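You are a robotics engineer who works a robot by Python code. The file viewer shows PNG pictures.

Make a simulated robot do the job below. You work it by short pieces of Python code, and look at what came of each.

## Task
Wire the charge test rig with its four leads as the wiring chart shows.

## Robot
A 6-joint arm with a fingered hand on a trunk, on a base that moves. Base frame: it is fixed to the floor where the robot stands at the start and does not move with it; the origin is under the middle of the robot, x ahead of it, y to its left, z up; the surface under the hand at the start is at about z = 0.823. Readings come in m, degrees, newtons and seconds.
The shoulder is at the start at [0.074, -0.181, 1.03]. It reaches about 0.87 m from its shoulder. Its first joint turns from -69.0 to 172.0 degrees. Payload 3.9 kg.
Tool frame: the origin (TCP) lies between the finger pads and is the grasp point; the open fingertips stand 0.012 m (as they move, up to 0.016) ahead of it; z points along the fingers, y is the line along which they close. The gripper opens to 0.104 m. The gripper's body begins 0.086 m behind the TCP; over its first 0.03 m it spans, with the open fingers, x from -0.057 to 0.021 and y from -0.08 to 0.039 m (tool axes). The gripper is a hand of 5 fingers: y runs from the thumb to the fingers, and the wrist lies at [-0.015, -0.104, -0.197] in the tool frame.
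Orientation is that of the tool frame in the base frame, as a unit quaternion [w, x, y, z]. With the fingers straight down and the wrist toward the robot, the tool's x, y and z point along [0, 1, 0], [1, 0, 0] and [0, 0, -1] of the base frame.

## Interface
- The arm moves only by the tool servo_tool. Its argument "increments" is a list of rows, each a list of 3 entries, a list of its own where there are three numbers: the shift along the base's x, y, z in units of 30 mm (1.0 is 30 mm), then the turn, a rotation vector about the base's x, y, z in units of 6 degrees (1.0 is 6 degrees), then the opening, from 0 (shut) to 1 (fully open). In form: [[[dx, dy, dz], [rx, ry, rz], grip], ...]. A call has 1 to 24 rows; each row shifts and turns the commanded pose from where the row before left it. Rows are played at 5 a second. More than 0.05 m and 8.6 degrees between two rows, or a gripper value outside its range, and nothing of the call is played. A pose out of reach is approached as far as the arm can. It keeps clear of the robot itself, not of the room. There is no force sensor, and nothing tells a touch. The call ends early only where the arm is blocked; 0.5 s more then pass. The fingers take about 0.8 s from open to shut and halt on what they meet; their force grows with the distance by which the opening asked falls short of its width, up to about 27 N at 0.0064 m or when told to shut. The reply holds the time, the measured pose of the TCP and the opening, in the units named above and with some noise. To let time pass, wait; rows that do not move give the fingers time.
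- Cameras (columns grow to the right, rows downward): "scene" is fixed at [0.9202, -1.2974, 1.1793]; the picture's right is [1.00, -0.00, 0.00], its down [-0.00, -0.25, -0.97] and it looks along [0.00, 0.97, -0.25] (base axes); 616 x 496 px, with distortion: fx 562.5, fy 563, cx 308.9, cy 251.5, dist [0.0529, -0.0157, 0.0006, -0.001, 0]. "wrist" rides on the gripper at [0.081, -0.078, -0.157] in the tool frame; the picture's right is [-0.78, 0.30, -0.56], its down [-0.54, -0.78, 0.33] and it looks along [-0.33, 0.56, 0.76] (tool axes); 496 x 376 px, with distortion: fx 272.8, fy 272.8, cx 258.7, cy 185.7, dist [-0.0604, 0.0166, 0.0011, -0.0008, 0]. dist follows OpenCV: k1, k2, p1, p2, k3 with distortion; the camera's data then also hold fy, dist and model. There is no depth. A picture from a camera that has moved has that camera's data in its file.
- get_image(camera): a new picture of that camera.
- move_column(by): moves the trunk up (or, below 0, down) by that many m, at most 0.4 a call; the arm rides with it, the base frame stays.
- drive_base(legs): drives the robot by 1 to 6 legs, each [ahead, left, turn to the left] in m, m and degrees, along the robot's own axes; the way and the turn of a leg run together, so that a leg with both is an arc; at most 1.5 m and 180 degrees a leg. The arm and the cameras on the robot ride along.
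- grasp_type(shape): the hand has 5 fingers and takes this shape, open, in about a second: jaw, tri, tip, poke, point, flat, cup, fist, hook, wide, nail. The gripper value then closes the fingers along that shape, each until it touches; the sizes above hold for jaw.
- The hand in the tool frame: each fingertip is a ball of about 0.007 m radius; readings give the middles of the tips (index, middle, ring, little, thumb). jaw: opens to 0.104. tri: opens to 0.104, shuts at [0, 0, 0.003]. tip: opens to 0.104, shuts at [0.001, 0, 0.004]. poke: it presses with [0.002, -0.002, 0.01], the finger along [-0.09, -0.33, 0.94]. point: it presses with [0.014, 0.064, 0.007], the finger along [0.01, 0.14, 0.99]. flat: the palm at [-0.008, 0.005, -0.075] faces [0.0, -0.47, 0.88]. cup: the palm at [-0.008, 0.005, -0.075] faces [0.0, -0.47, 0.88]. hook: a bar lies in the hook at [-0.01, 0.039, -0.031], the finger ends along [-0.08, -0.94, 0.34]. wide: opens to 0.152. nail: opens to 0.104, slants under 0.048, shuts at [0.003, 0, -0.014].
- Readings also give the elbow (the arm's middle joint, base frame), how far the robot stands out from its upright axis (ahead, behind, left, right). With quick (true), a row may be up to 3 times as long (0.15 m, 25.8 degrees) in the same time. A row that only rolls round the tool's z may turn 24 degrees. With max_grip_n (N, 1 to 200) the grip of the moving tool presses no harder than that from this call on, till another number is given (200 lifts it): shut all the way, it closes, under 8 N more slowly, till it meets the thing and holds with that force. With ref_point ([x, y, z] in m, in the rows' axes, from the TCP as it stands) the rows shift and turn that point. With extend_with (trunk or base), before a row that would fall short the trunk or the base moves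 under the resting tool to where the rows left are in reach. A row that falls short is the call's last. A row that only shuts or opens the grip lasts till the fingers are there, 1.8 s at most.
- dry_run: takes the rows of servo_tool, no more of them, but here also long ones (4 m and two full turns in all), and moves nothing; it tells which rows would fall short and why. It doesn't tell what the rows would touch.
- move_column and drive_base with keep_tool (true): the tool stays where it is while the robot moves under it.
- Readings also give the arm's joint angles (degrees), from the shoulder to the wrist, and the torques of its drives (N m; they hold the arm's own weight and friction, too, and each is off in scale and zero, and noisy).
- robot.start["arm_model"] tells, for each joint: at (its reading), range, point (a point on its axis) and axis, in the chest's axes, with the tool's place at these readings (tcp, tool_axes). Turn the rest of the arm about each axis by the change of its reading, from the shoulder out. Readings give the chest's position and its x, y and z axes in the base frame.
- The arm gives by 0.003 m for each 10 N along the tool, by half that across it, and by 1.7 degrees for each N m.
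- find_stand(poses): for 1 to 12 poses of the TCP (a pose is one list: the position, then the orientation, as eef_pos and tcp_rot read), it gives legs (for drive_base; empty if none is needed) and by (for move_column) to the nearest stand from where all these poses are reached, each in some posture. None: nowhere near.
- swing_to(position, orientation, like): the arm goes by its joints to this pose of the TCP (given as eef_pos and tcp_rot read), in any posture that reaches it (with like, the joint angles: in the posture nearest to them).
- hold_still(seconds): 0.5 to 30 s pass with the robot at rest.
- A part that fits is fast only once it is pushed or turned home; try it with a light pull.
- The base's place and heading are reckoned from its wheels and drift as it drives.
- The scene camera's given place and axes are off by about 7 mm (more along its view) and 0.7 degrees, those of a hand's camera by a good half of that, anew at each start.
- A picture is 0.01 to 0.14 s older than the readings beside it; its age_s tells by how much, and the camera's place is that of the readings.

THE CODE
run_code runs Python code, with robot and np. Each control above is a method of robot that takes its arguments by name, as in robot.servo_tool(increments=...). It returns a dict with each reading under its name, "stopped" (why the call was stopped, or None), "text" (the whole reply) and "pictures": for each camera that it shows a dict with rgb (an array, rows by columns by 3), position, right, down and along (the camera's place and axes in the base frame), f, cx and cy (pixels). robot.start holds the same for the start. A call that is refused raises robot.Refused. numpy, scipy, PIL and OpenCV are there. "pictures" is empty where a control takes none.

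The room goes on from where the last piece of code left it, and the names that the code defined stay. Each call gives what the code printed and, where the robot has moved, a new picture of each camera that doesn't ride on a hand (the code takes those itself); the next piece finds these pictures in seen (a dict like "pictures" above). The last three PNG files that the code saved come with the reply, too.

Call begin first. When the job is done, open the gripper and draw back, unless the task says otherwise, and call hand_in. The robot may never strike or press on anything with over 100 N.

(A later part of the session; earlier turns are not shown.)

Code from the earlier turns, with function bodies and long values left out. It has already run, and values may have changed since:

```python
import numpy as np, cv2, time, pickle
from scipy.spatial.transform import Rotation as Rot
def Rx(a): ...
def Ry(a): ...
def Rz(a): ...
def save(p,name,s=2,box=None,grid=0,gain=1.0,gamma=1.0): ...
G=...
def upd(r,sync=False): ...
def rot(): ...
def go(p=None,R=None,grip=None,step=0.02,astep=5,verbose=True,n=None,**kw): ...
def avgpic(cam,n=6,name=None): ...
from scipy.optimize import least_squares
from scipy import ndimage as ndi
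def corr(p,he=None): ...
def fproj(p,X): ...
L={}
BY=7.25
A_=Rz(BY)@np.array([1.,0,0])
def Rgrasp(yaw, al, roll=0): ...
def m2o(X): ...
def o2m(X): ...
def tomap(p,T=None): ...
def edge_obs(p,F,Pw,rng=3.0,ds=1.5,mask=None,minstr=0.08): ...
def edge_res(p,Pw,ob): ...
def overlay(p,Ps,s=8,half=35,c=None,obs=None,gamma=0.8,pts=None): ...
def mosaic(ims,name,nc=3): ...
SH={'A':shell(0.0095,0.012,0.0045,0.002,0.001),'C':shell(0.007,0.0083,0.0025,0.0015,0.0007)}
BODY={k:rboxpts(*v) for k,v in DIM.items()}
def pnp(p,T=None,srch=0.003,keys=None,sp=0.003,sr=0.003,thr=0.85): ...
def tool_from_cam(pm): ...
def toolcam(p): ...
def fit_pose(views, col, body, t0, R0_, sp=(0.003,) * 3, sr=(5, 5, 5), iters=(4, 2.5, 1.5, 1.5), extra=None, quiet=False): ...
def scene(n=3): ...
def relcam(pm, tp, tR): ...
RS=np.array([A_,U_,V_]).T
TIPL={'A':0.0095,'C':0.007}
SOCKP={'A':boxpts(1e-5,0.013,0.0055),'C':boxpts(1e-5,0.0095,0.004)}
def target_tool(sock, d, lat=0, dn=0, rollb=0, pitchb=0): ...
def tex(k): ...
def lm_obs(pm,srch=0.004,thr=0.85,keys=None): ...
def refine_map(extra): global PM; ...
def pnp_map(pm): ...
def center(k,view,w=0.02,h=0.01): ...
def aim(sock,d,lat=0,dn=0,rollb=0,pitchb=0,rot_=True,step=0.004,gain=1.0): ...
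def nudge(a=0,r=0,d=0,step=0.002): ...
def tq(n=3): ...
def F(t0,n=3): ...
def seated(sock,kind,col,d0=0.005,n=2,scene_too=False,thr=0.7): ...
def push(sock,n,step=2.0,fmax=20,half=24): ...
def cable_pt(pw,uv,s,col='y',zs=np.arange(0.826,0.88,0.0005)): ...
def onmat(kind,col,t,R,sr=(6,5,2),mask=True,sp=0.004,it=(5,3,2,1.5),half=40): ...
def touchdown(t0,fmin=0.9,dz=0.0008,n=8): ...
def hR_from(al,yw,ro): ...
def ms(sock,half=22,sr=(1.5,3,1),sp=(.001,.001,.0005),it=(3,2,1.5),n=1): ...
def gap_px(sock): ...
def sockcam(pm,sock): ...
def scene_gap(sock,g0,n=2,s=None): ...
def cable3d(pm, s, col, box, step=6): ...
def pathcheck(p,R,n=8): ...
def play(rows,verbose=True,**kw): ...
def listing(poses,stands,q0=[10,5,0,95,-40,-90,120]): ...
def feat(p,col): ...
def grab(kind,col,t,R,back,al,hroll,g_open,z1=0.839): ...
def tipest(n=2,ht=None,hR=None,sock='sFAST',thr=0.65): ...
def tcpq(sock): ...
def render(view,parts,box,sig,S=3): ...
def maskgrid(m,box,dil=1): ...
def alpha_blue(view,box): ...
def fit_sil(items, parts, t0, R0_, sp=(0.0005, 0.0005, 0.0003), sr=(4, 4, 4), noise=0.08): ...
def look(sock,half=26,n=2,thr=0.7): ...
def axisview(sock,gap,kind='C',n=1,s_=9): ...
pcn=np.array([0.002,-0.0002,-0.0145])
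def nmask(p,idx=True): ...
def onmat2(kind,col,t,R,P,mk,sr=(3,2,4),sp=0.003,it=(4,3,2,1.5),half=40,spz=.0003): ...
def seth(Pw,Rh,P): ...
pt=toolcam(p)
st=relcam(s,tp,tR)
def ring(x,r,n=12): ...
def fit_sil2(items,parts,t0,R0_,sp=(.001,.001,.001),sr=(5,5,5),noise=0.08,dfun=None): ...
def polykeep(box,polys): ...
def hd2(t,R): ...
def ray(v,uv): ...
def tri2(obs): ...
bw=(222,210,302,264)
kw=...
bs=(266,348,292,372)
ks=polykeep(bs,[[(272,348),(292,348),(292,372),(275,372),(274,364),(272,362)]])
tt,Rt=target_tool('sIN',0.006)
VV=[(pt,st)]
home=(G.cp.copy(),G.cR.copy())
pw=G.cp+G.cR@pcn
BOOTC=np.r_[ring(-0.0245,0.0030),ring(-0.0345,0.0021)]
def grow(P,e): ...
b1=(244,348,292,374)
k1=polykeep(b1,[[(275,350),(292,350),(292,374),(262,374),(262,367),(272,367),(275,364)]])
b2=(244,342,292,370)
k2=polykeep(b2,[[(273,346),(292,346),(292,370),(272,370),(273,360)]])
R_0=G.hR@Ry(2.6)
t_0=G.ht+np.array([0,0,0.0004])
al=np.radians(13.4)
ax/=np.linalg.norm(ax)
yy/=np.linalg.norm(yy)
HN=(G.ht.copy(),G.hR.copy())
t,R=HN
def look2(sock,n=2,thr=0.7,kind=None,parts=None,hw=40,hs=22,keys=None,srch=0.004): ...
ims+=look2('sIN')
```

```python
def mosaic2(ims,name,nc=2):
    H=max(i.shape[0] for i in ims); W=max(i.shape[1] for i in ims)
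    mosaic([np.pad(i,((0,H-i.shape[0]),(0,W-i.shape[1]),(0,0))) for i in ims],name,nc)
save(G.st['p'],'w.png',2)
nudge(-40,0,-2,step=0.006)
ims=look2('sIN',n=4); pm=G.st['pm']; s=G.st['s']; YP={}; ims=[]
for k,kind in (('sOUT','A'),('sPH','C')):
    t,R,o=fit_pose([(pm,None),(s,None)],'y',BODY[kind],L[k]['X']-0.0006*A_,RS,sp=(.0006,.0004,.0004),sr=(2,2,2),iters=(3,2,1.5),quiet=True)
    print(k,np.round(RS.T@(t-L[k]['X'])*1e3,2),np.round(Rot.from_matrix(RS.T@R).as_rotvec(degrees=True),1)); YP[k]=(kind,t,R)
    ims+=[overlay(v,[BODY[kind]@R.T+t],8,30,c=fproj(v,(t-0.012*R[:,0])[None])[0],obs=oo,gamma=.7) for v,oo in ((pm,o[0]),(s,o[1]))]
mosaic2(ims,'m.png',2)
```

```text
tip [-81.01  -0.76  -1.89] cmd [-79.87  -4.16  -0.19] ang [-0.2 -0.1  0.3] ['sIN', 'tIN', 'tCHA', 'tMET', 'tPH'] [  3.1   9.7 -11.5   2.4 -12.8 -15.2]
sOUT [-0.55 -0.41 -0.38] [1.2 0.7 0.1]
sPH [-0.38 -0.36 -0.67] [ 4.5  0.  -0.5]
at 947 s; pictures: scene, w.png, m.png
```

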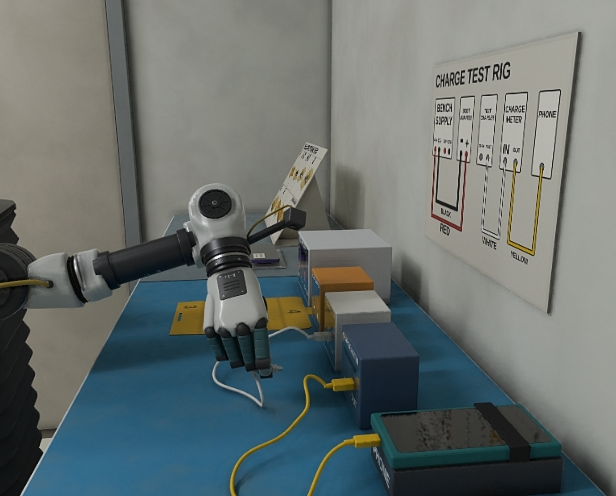

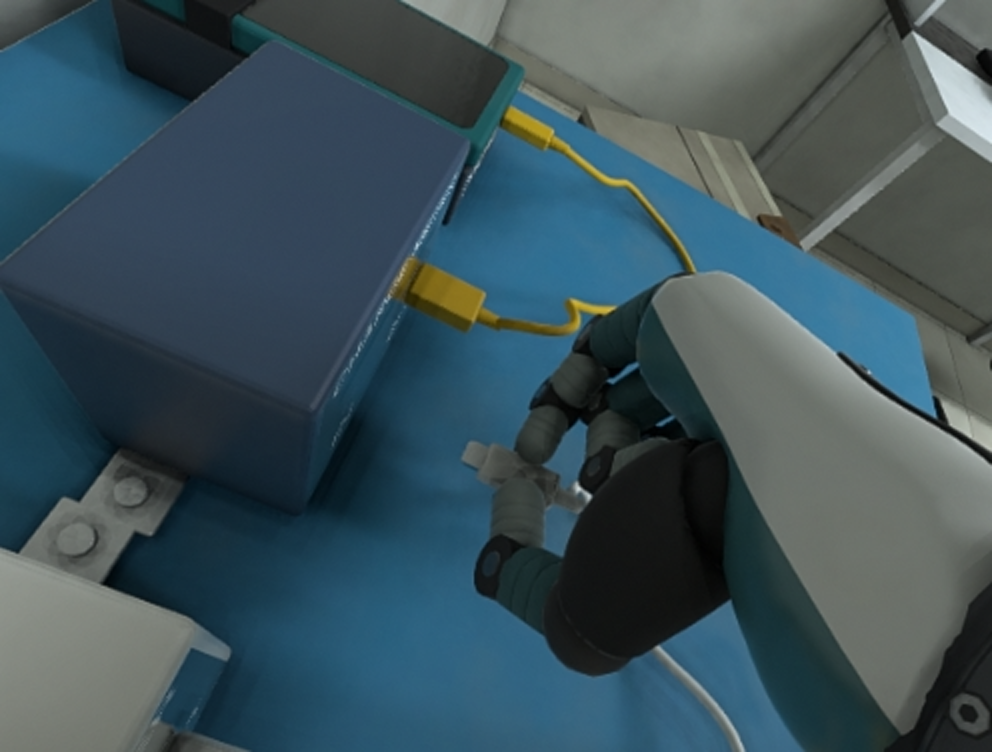

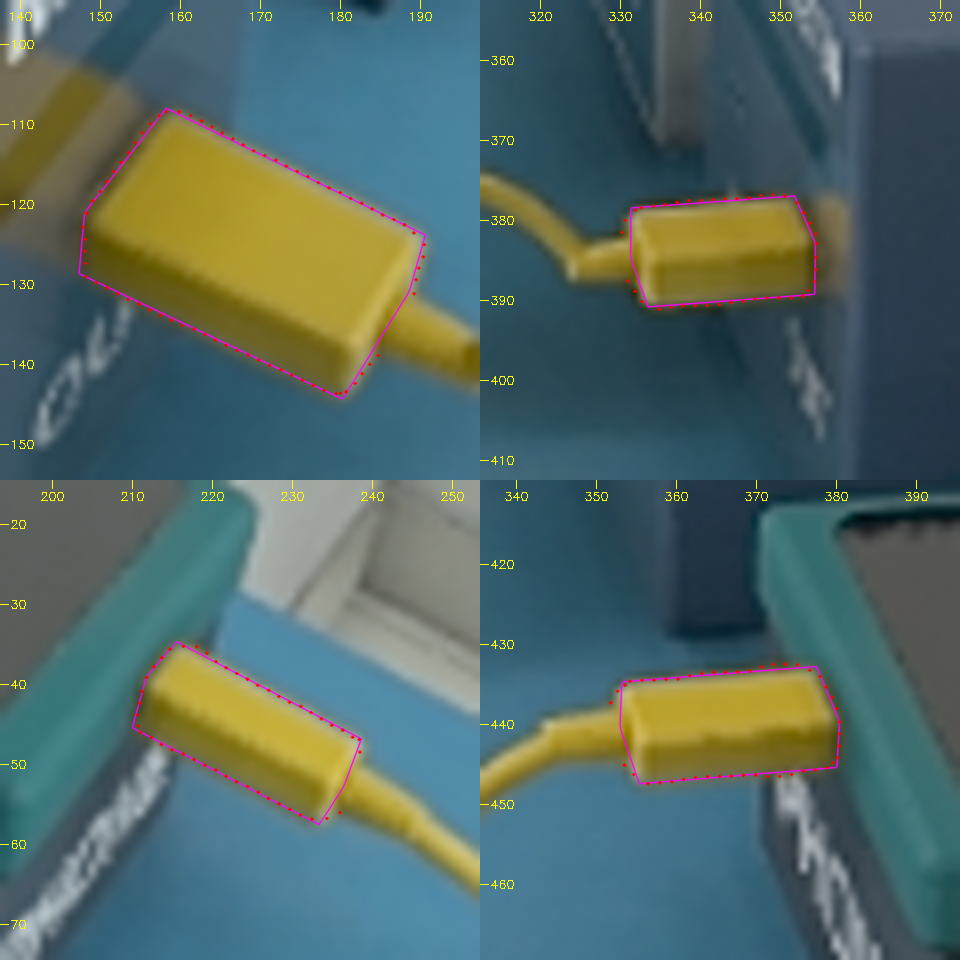

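```python
def track(p,front_only=False):
    pt=toolcam(p); k=kw.copy()
    if front_only: k[:,40:]=False
    t,R,ims=fit_sil2([(pt,bw,k,0.01)],[BODY['C'],SH['C'],BOOTC],G.ht,G.hR,sp=(.001,.001,.00002),sr=(.05,.05,3)); return t,R,ims[0]
def scene_tip(s,st,t,R):
    # picture offset of the held plug's front in the scene view
    c=fproj(st,(t+R[:,0]*0.002)[None])[0].astype(int); b=(c[0]-8,c[1]-11,c[0]+14,c[1]+11); k=np.ones((22,22),bool); k[:,:4]=False
    d=alpha_blue(s,b); P=[BODY['C']@R.T+t,SH['C']@R.T+t]; best=[]
    Ug,Vg=np.meshgrid(np.linspace(-1,1,22),np.linspace(-1,1,22))
    def f(y):
        vv=dict(st); vv['cx']=st['cx']+y[0]; vv['cy']=st['cy']+y[1]; a=render(vv,P,b,1.2)
        M=np.c_[(1-a)[k],((1-a)*Ug)[k],((1-a)*Vg)[k],a[k]]; cf=np.linalg.lstsq(M,d[k],rcond=None)[0]; return (M@cf-d[k])/np.median(d[k])/0.1
    r=least_squares(f,[0,0],diff_step=None,jac=lambda y:np.array([(f(y+h)-f(y-h))/0.2 for h in np.eye(2)*0.1]).T,loss='soft_l1'); return r.x
def joint(sock,n=2,usescene=True,dotrack=True,front_only=False,soff=(0,0)):
    p=avgpic('wrist',n); s=scene(n)
    if dotrack: G.ht,G.hR,imt=track(p,front_only)
    t,R=G.ht,G.hR; tl=t+R[:,0]*TIPL['C']; p0=tomap(corr(p)); Fy=ndi.spline_filter(feat(p,'y'),3); x=G.x0.copy()
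    for rg in (4,2,1.5):
        pm=corr(p0,x); ob=lm_obs(pm,0.002,0.8); YB=[BODY[k]@R_.T+t_ for k,t_,R_ in YP.values()]
        oy=[edge_obs(pm,Fy,P,rg) for P in YB]
        tp,tR=tool_from_cam(pm); st=relcam(s,tp,tR); off=scene_tip(s,st,t,R) if usescene else np.zeros(2); uvt=fproj(st,tl[None])[0]+off-soff
        def f(x):
            q=corr(p0,x); r=[edge_res(q,P,o)/0.4 for P,o in zip(YB,oy) if len(o)]
            if ob: r.append(((fproj(q,np.array([L[o[0]]['X'] for o in ob]))-np.array([o[1] for o in ob]))/0.12).ravel())
            if usescene: tp,tR=tool_from_cam(q); r.append((fproj(s,(tp+tR@tl)[None])[0]-uvt)/0.2)
            return np.concatenate(r+[(x[:3]-G.x0[:3])/0.0015,(x[3:]-G.x0[3:])/0.003])
        x=least_squares(f,x,loss='soft_l1',x_scale=0.001).x
    pm=corr(p0,x); tp,tR=tool_from_cam(pm); tip=tR@tl+tp; e=RS.T@(tip-L[sock]['X']); ang=Rot.from_matrix(RS.T@tR@R).as_rotvec(degrees=True); pt=toolcam(p); st=relcam(s,tp,tR)
    ec=RS.T@(o2m(G.cp+G.cR@tl)-L[sock]['X']); G.st=dict(p=p,pm=pm,tp=tp,tR=tR,e=e,ang=ang,s=s,st=st,pt=pt,tip=tip,x=x)
    print(hd2(t,R),'| tip',np.round(e*1e3,2),'cmd',np.round(ec*1e3,1),'ang',np.round(ang,1),'lm',len(ob),[len(o) for o in oy],'soff',np.round(off,2))
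    sr_=(SOCKP['C']@RS.T+L[sock]['X']-tp)@tR; yb=(YB[0]-tp)@tR
    return [overlay(v,[BODY['C']@R.T+t,SH['C']@R.T+t,sr_,yb],s_,h,c=fproj(v,(t-R[:,0]*0.002)[None])[0]+o_,gamma=0.7) for v,s_,h,o_ in ((pt,6,40,(0,0)),(st,12,20,(0,0)))]
G.x0=pnp(G.st['p'],srch=0.004,thr=0.7,sp=0.0012,sr=0.002)[2]; G.x0[3:]=0; print(G.x0)
ims=joint('sIN',usescene=False); ims=joint('sIN')
aim('sIN',-0.04,-0.0003,-0.0003,step=0.005); ims=joint('sIN',usescene=False); ims=joint('sIN')
t0=tq(2)
aim('sIN',-0.02,-0.0003,-0.0003,step=0.004); print(F(t0,2)); ims+=joint('sIN')
mosaic2(ims,'m.png',2); save(G.st['p'],'w.png',2)
```

```text
[ 0.0004 -0.     -0.0001  0.      0.      0.    ]
dx [-0.62 -0.82 -0.01 -0.   -0.05 -4.02  0.   -0.    3.83 -1.28] sd [0.09 0.06 0.02 0.05 0.09 0.24]
in tool [14.47 -3.37 -6.38] alpha 13.4 yaw -5.3 roll -1.0 | tip [-81.48  -1.88  -1.47] cmd [-80.5  -5.5  -0. ] ang [-0.3 -0.1 -3.7] lm 4 [74, 45] soff [0. 0.]
dx [-0.09  0.   -0.01  0.   -0.07 -0.    0.   -0.    3.82 -1.28] sd [0.09 0.06 0.02 0.05 0.1  0.24]
in tool [14.38 -3.36 -6.39] alpha 13.4 yaw -5.3 roll -1.0 | tip [-81.47  -1.76  -1.19] cmd [-80.5  -5.5   0. ] ang [-0.3 -0.2 -3.7] lm 4 [74, 45] soff [-0.2   0.58]
dx [ 0.25 -0.41 -0.01  0.   -0.04  0.07  0.   -0.    2.28 -0.74] sd [0.07 0.05 0.02 0.05 0.07 0.21]
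in tool [14.64 -3.78 -6.39] alpha 13.5 yaw -5.2 roll -1.0 | tip [-40.25  -1.76  -1.02] cmd [-38.8  -4.4   0.8] ang [ 0.4  0.  -0.1] lm 0 [62, 45] soff [0. 0.]
dx [ 0.02 -0.02 -0.01  0.   -0.04  0.05  0.   -0.    2.39 -0.79] sd [0.07 0.05 0.02 0.05 0.07 0.21]
in tool [14.66 -3.79 -6.4 ] alpha 13.5 yaw -5.2 roll -1.0 | tip [-40.34  -0.95   0.21] cmd [-38.8  -4.4   0.8] ang [ 0.2  0.  -0.1] lm 0 [62, 46] soff [-3.85  0.21]
[0.3 0.2 0.7]
dx [ 0.09 -0.12 -0.    0.   -0.03  0.44  0.   -0.    0.6   0.1 ] sd [0.06 0.05 0.02 0.05 0.06 0.15]
in tool [14.75 -3.91 -6.4 ] alpha 13.6 yaw -4.7 roll -1.0 | tip [-18.98  -1.09   0.03] cmd [-18.3  -3.8   0.3] ang [ 0.2 -0.   0.3] lm 0 [52, 46] soff [0.55 1.02]
at 952 s; pictures: scene, m.png, w.png
```

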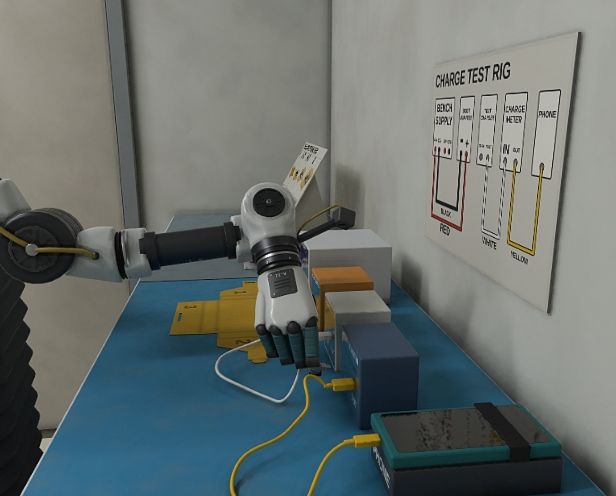

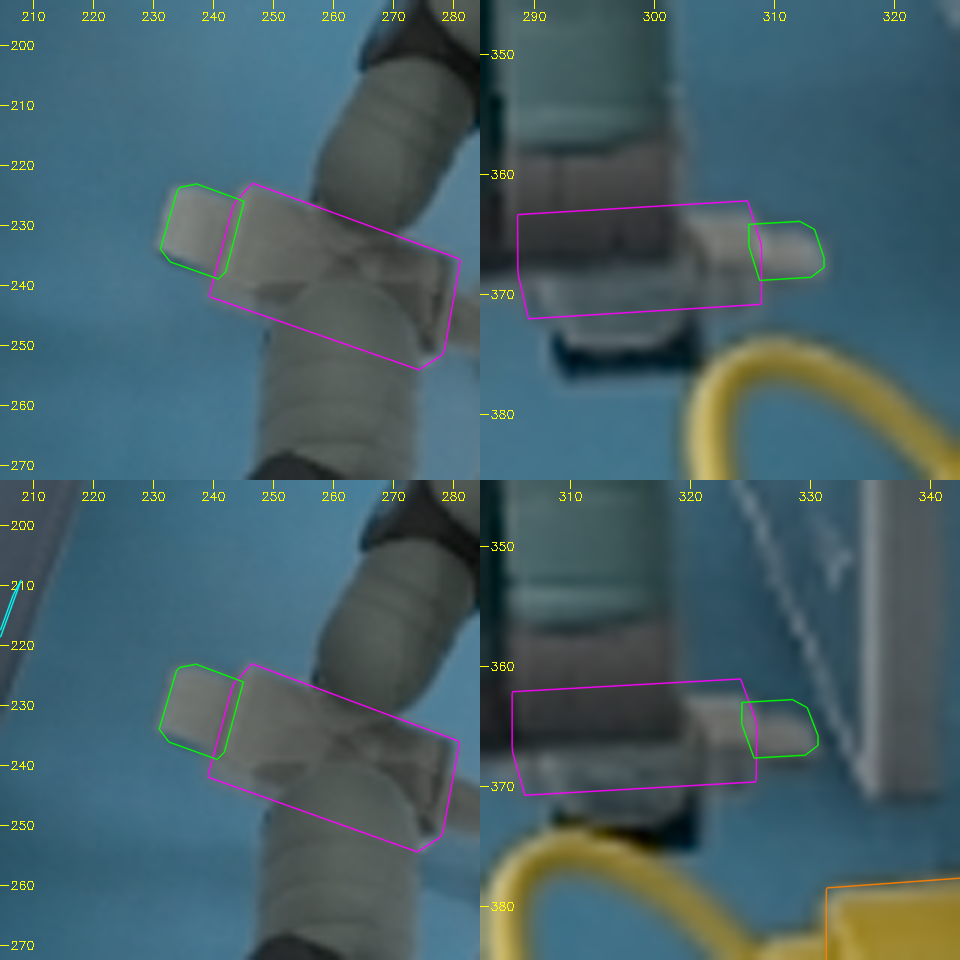

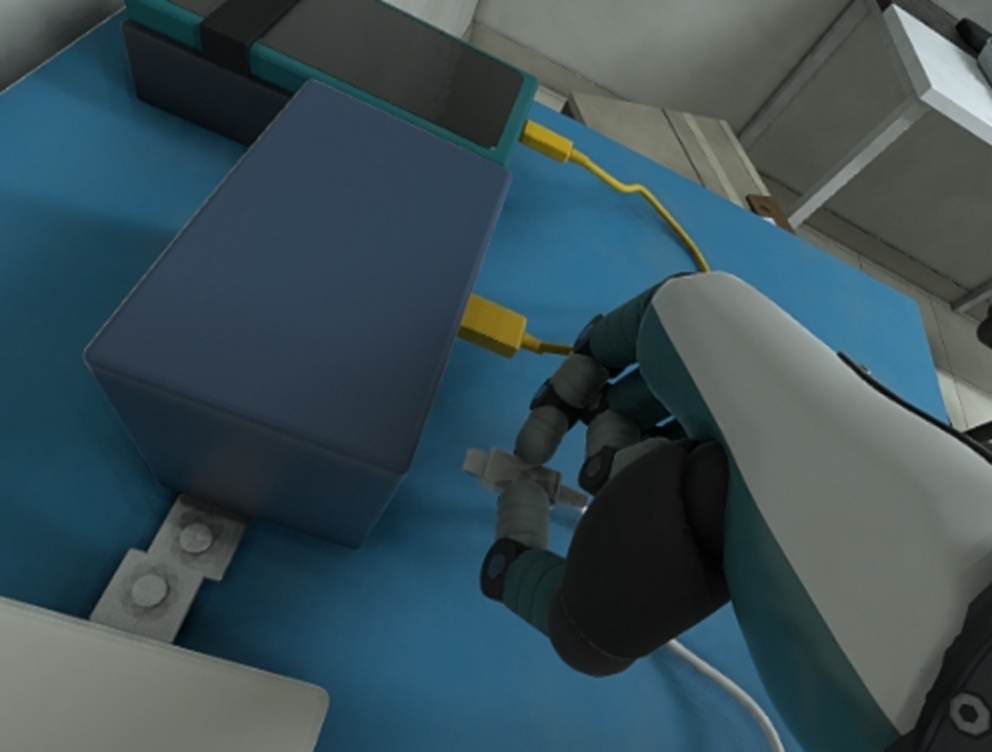

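```python
s=scene(5); i0=save(s,None,24,[314,354,338,374],gamma=.7)
nudge(-25,0,0,step=0.005); ims=joint('sIN',usescene=False); G.x0=G.st['x'].copy(); G.x0[3:]=0
W0=G.st['pt']; S0=G.st['st']
home=(G.cp.copy(),G.cR.copy()); pw=G.cp+G.cR@pcn
Rh=Rot.from_rotvec(-np.radians(22)*A_).as_matrix()@G.cR; tgt=pw-Rh@pcn; o=pathcheck(tgt,Rh)
go(tgt,Rh,astep=3,verbose=False)
ims+=joint('sIN',usescene=False,n=4); W1=G.st['pt']; S1=G.st['st']; s1=G.st['s']
c=fproj(S1,G.ht[None])[0].astype(int); print(c)
save(s1,'a.png',20,[c[0]-34,c[1]-12,c[0]+12,c[1]+12],gamma=.7)
mosaic2(ims+[i0],'m.png',2)
```

```text
dx [-0.22  0.02 -0.01  0.   -0.06 -0.84  0.   -0.    2.96 -1.03] sd [0.08 0.06 0.02 0.05 0.09 0.21]
in tool [14.53 -3.89 -6.41] alpha 13.6 yaw -5.6 roll -1.0 | tip [-45.03  -1.58  -0.88] cmd [-43.5  -3.9   0.3] ang [ 0.4  0.  -0.5] lm 1 [65, 46] soff [0. 0.]
min [ 36.   3.  51. -60. -91. 102.   0.] max [ 36.   6.  63. -37. -86. 110.   0.]
dx [ 0.3  -0.22 -0.01  0.   -0.04  0.48  0.   -0.    0.81 -0.18] sd [0.06 0.05 0.02 0.05 0.07 0.15]
in tool [14.83 -4.11 -6.42] alpha 13.7 yaw -5.1 roll -1.0 | tip [-43.69  -0.72  -1.57] cmd [-43.3  -2.1   0.9] ang [-20.9  -0.7   0.1] lm 0 [56, 38] soff [0. 0.]
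[305 365]
at 956 s; pictures: scene, a.png, m.png
```

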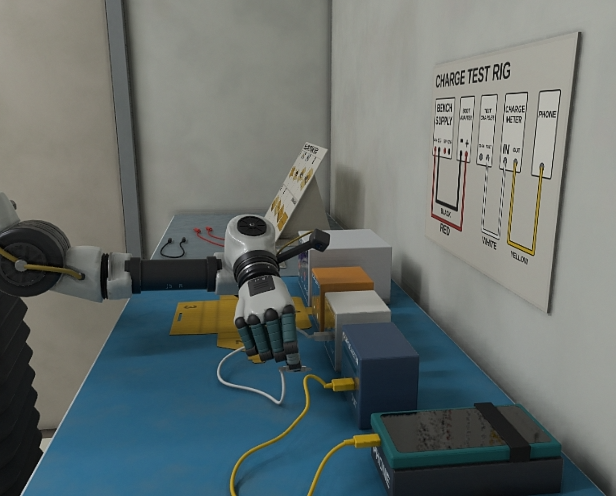

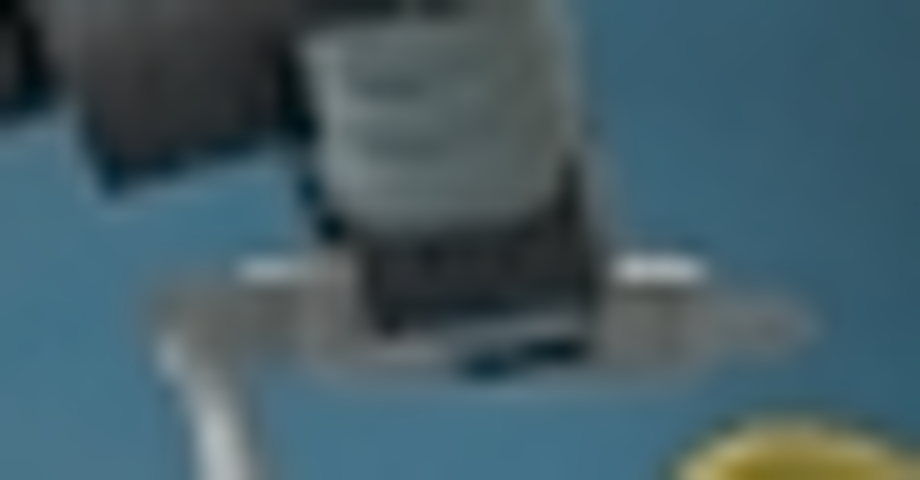

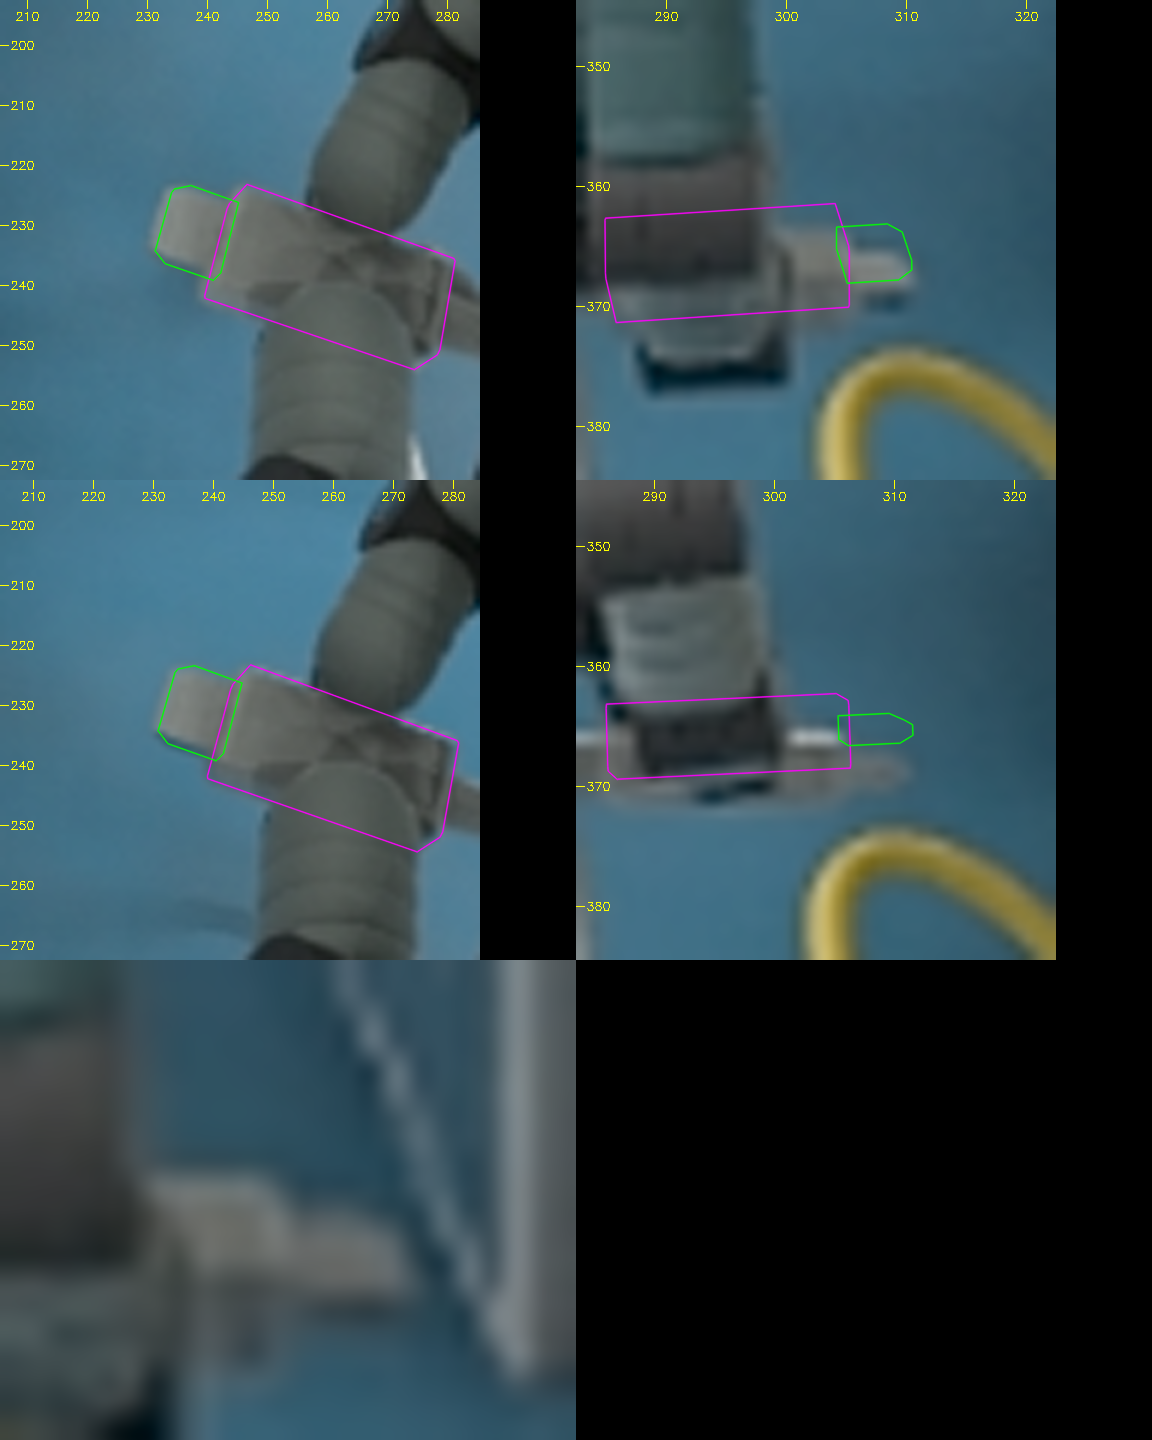

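```python
go(G.cp,grip=0,max_grip_n=7,verbose=False)
go(home[0],home[1],astep=3,verbose=False)
los=G.ht-W1['position']; los/=np.linalg.norm(los)
G.hR=Rz(1.8)@Ry(-3.9)@G.hR; G.ht=G.ht+los*0.0024; print(hd2(G.ht,G.hR))
pa=avgpic('wrist',2); upd(robot.hold_still(seconds=4)); pb=avgpic('wrist',2)
for p in (pa,pb):
    t,R,im=track(p); print(hd2(t,R),np.round(np.array(p['tips'])[[0,4]].ravel()*1e3,1))
G.ht,G.hR=t,R
mosaic2([save(p,None,8,[220,205,300,265],gamma=.7) for p in (pa,pb)]+joint('sIN',dotrack=False),'m.png',2)
```

```text
in tool [13.94 -3.16 -4.4 ] alpha 17.5 yaw -3.4 roll -1.5
dx [-0.6  -2.43 -0.01 -0.   -0.04 -4.06  0.   -0.    2.76 -0.71] sd [0.08 0.06 0.02 0.05 0.07 0.22]
in tool [13.33 -5.59 -4.41] alpha 17.4 yaw -7.4 roll -1.5 [  3.4   9.  -12.7   2.  -11.9 -13.8]
dx [-0.63 -2.62 -0.   -0.   -0.03 -6.46  0.   -0.    2.83 -0.73] sd [0.08 0.07 0.02 0.05 0.07 0.25]
in tool [13.3  -5.77 -4.41] alpha 17.4 yaw -9.8 roll -1.5 [  4.2   8.9 -13.    1.8 -12.3 -15.2]
in tool [13.3  -5.77 -4.41] alpha 17.4 yaw -9.8 roll -1.5 | tip [-44.22  -6.75  -2.44] cmd [-44.1  -6.3   3.1] ang [ 1.7 -3.9 -4.4] lm 0 [63, 45] soff [ 3.94 -0.26]
at 963 s; pictures: scene, m.png
```

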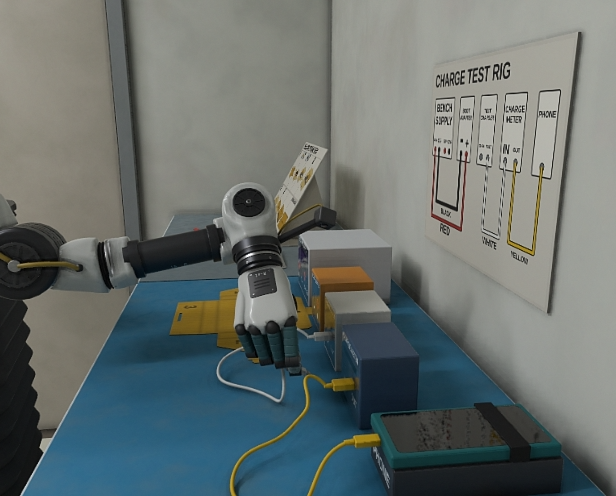

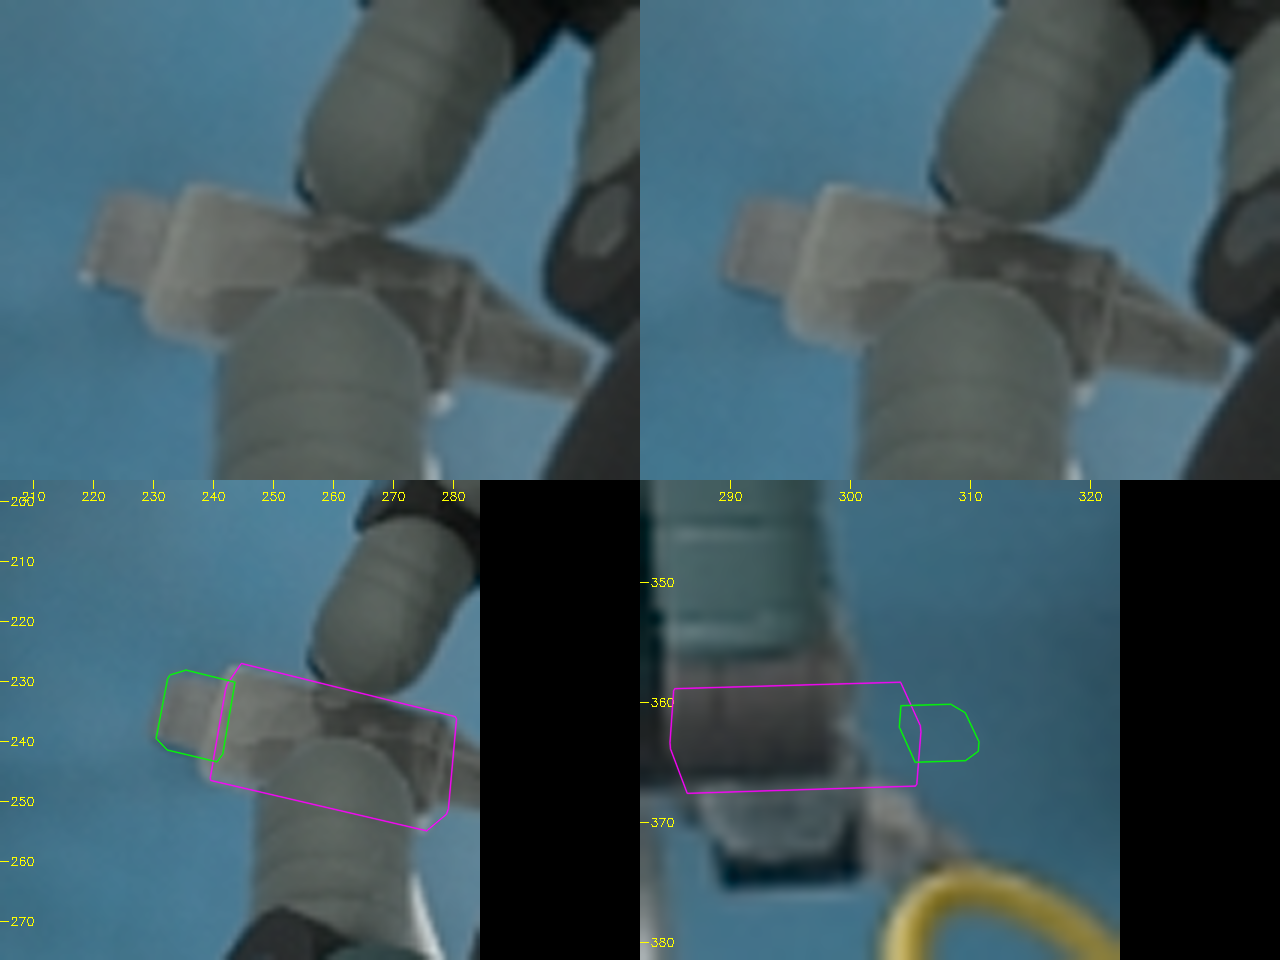

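```python
go(G.cp,grip=0,max_grip_n=11,verbose=False)
PV=np.array([0.001,-0.0015,-0.0075]); pw=G.cp+G.cR@PV
Rh=Rgrasp(BY,32,0); tgt=pw+[0.004,0,0.002]-Rh@PV; o=pathcheck(tgt,Rh)
go(tgt,Rh,astep=3,verbose=False)
p=avgpic('wrist',2); s=scene(4); print(np.round(np.array(p['tips'])[[0,4]].ravel()*1e3,1))
pm,ob,dx=pnp(p,srch=0.005,thr=0.7,sp=0.0012,sr=0.002); tp,tR=tool_from_cam(pm); pt=toolcam(p); st=relcam(s,tp,tR); print([o[0] for o in ob],dx)
save(p,'b.png',10,[220,205,305,265],gamma=.7); save(s,'a.png',20,[275,350,322,380],gamma=.7); save(p,'w.png',2)
```

```text
min [ 24.   7.  66. -34. -90. 102.   0.] max [ 34.   9.  78. -33. -77. 109.   0.]
[  3.9  10.  -12.1   1.9 -11.8 -15. ]
['sIN', 'tIN', 'tCHA', 'tMET', 'tPH'] [ 0.0003 -0.0009  0.0007 -0.0003  0.0044 -0.0029]
at 965 s; pictures: scene, b.png, a.png, w.png
```

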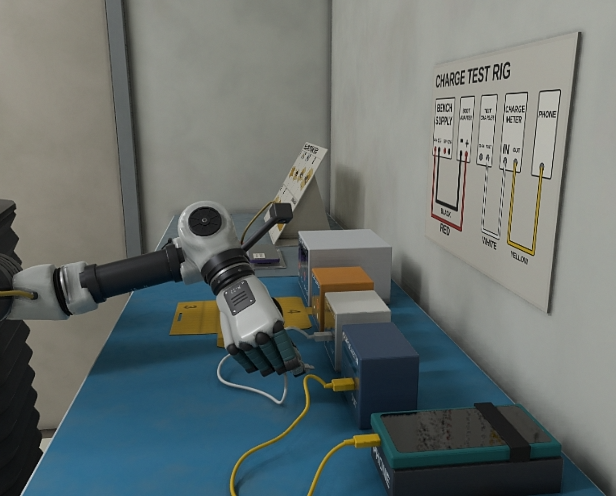

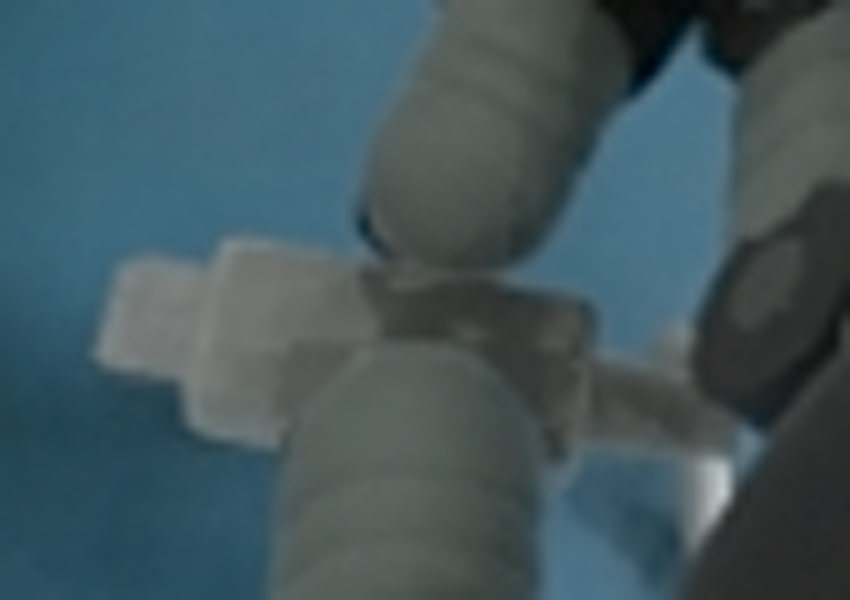

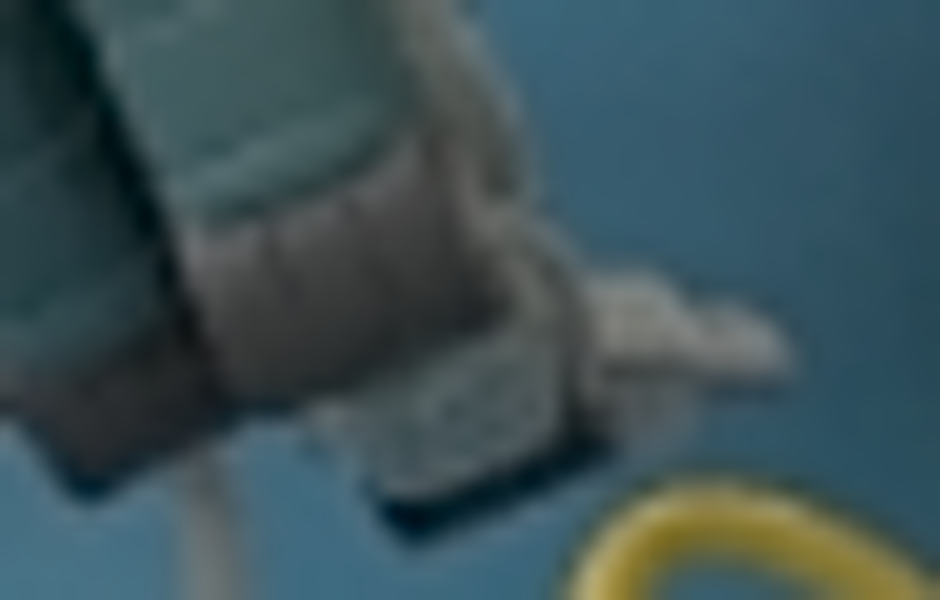

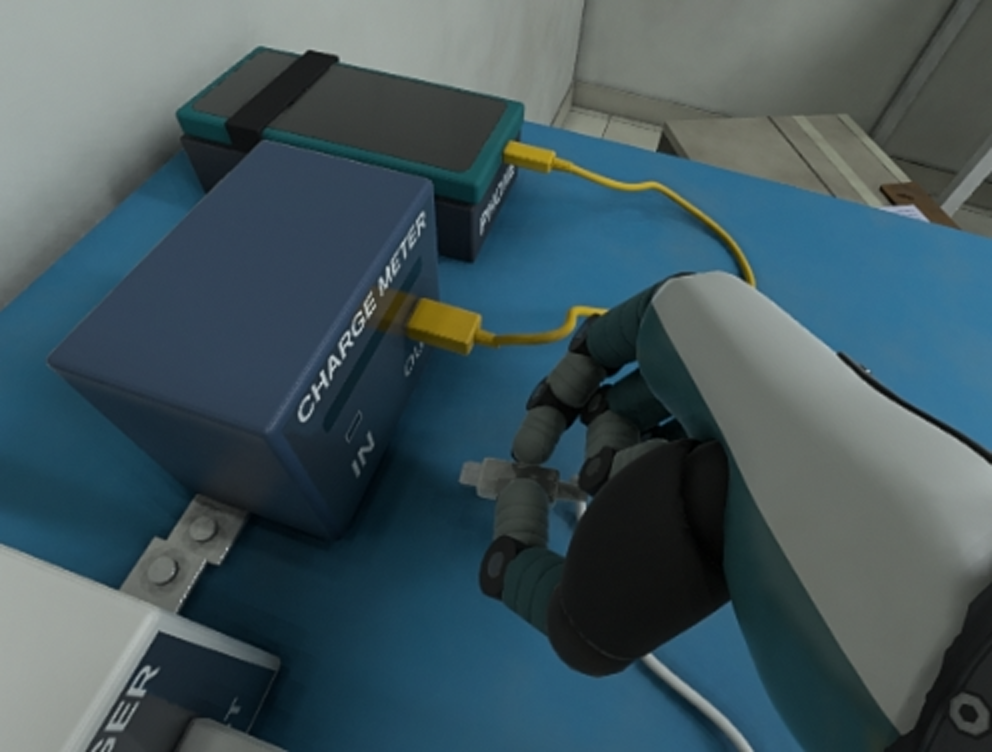

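```python
W0,S0=pt,st
home=(G.cp.copy(),G.cR.copy()); pw=G.cp+G.cR@PV
Rh=Rot.from_rotvec(-np.radians(22)*A_).as_matrix()@G.cR; go(pw-Rh@PV,Rh,astep=3,verbose=False)
p=avgpic('wrist',2); s=scene(4); print(np.round(np.array(p['tips'])[[0,4]].ravel()*1e3,1))
pm,ob,dx=pnp(p,srch=0.005,thr=0.7,sp=0.0012,sr=0.002); tp,tR=tool_from_cam(pm); W1=toolcam(p); S1=relcam(s,tp,tR); print([o[0] for o in ob],dx)
go(home[0],home[1],astep=3,verbose=False)
save(p,'b.png',10,[220,205,305,265],gamma=.7); save(s,'a.png',20,[275,350,322,380],gamma=.7)
print(tri2([(W0,(230.8,235.7)),(S0,(314.25,367.4))]))
```

```text
[  3.9  10.  -12.1   1.9 -11.8 -15. ]
['sIN', 'tIN', 'tOUT', 'tCHA', 'tMET', 'tPH'] [ 0.0006 -0.0014  0.0016 -0.0039  0.0015 -0.0035]
(array([ 0.0171, -0.0042,  0.0068]), [array([-0.78, -0.36]), array([-0.44,  0.09])])
at 969 s; pictures: scene, b.png, a.png
```

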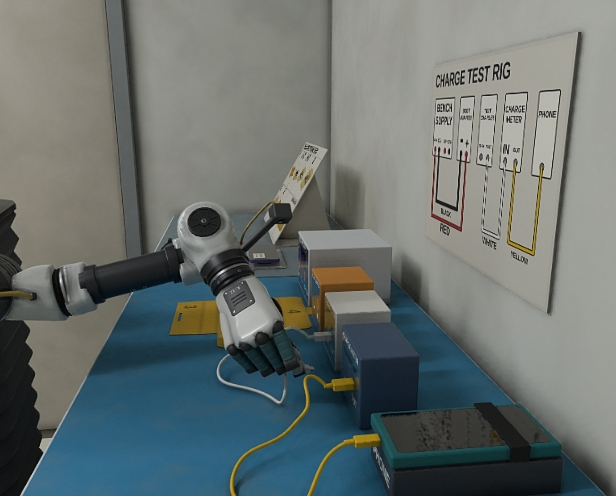

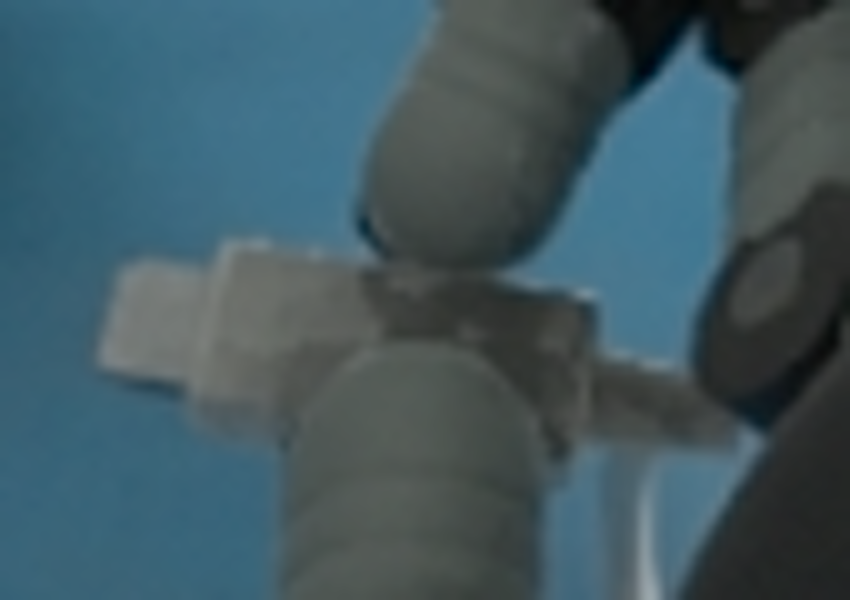

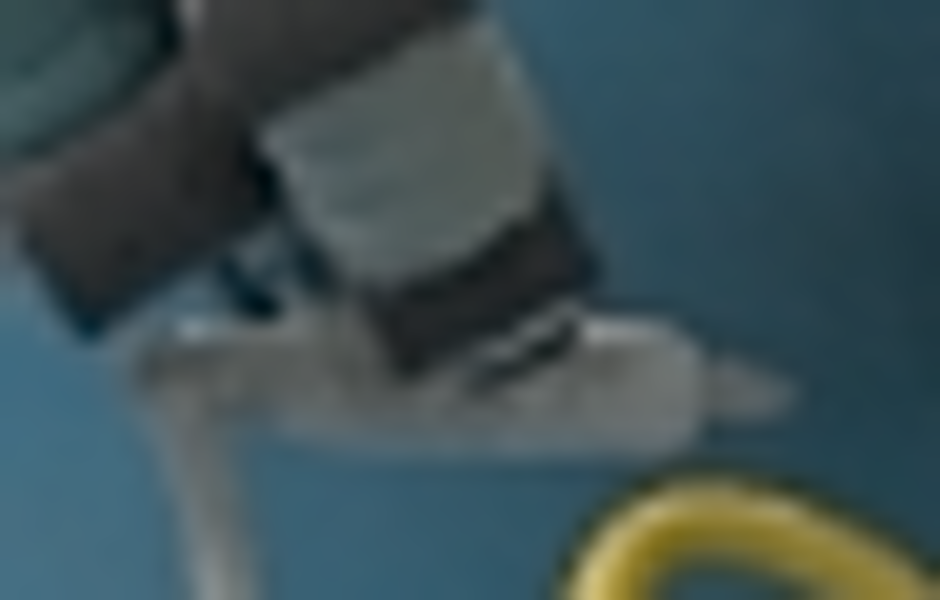

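```python
tipP,r1=tri2([(W1,(230.9,235.9)),(S1,(314.35,369.1)),(S0,(314.25,367.4))]); bootP,r2=tri2([(W1,(293.0,246.2)),(S1,(281.25,368.0))]); print(tipP,r1,bootP,r2,np.linalg.norm(tipP-bootP))
ax=(tipP-bootP)/np.linalg.norm(tipP-bootP); yy=np.array([0,1.,0]); yy-=ax*(yy@ax); yy/=np.linalg.norm(yy)
G.hR=np.c_[ax,yy,np.cross(ax,yy)]; G.ht=tipP-ax*0.007; print(hd2(G.ht,G.hR))
bw=(220,216,300,264); kw=polykeep(bw,[[(220,216),(253,216),(253,232),(250,240),(246,250),(246,258),(220,258)],[(277,228),(286,228),(287,240),(287,244),(279,244)]])
t,R,ims=fit_sil2([(W1,bw,kw,0.01)],[BODY['C'],SH['C'],BOOTC],G.ht,G.hR,sp=(.001,.001,.00002),sr=(.05,.05,1)); print(hd2(t,R)); G.ht,G.hR=t,R
mosaic2([overlay(v,[BODY['C']@R.T+t,SH['C']@R.T+t,BOOTC@R.T+t],s_,h,c=fproj(v,(t-R[:,0]*0.012)[None])[0],gamma=0.7) for v,s_,h in ((W0,8,36),(W1,8,36),(S0,12,24),(S1,12,24))],'m.png',2)
```

```text
[ 0.0171 -0.0043  0.0071] [array([-1.16, -0.42]), array([-0.34, -0.12]), array([-0.3 ,  0.26])] [-0.017   0.0003 -0.0182] [array([-0.07, -0.03]), array([-0.04,  0.  ])] 0.04271645214598756
in tool [11.5  -3.54  2.97] alpha 36.5 yaw -6.1 roll 0.0
dx [-0.96  0.03 -0.    0.   -0.   -1.05  0.   -0.    2.43 -0.12] sd [0.08 0.06 0.02 0.05 0.05 0.25]
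in tool [10.54 -3.51  2.97] alpha 36.5 yaw -7.2 roll 0.0
at 969 s; pictures: m.png
```

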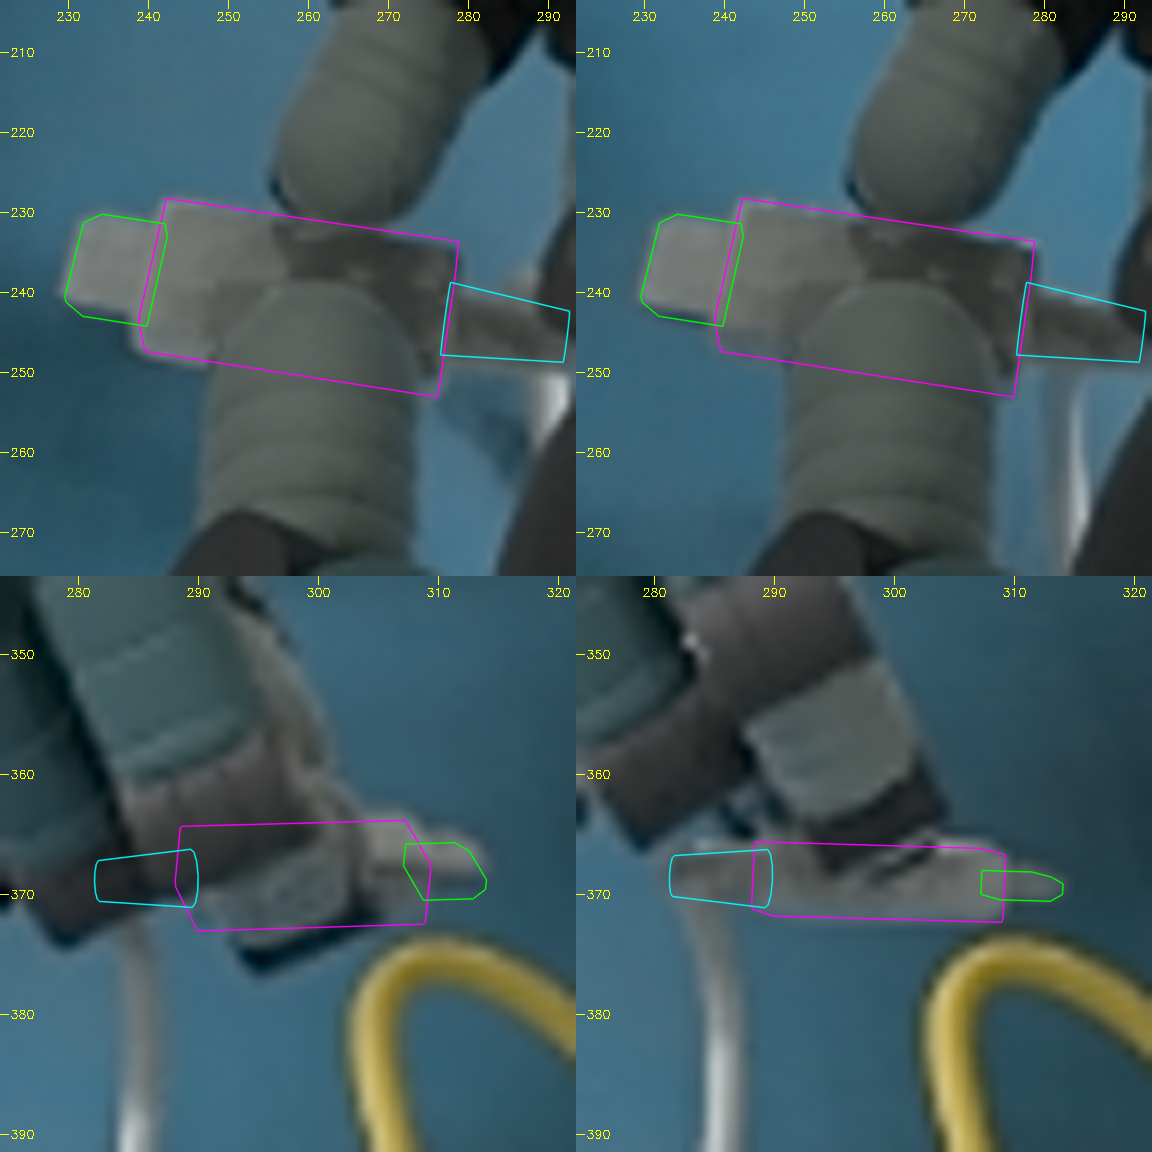

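```python
G.hR=G.hR@Rx(3); HN=(G.ht.copy(),G.hR.copy())
G.x0=np.array([0.0003,-0.001,0.0005,0,0,0])
ims=joint('sIN',usescene=False,dotrack=False)
aim('sIN',-0.02,0,-0.0003,step=0.005); ims=joint('sIN',usescene=False,dotrack=False); t0=tq(1)
aim('sIN',-0.007,0,-0.0003,step=0.003); ims+=joint('sIN',usescene=False,dotrack=False); print(F(t0,1))
mosaic2(ims,'m.png',2); save(G.st['p'],'w.png',2)
```

```text
in tool [10.54 -3.51  2.97] alpha 36.5 yaw -7.2 roll -3.0 | tip [-40.48  -1.8    3.28] cmd [-39.6  -5.    5. ] ang [ 3.3 -5.2 -6.9] lm 5 [66, 43] soff [0. 0.]
in tool [10.54 -3.51  2.97] alpha 36.5 yaw -7.2 roll -3.0 | tip [-20.37  -0.39  -0.39] cmd [-19.1  -3.2   1.4] ang [ 0.1  0.1 -0.1] lm 3 [66, 41] soff [0. 0.]
in tool [10.54 -3.51  2.97] alpha 36.5 yaw -7.2 roll -3.0 | tip [-6.76 -0.1  -0.15] cmd [-5.7 -2.8  1.5] ang [ 0.1  0.1 -0. ] lm 2 [67, 42] soff [0. 0.]
[0.7 1.  0.8]
at 973 s; pictures: scene, m.png, w.png
```

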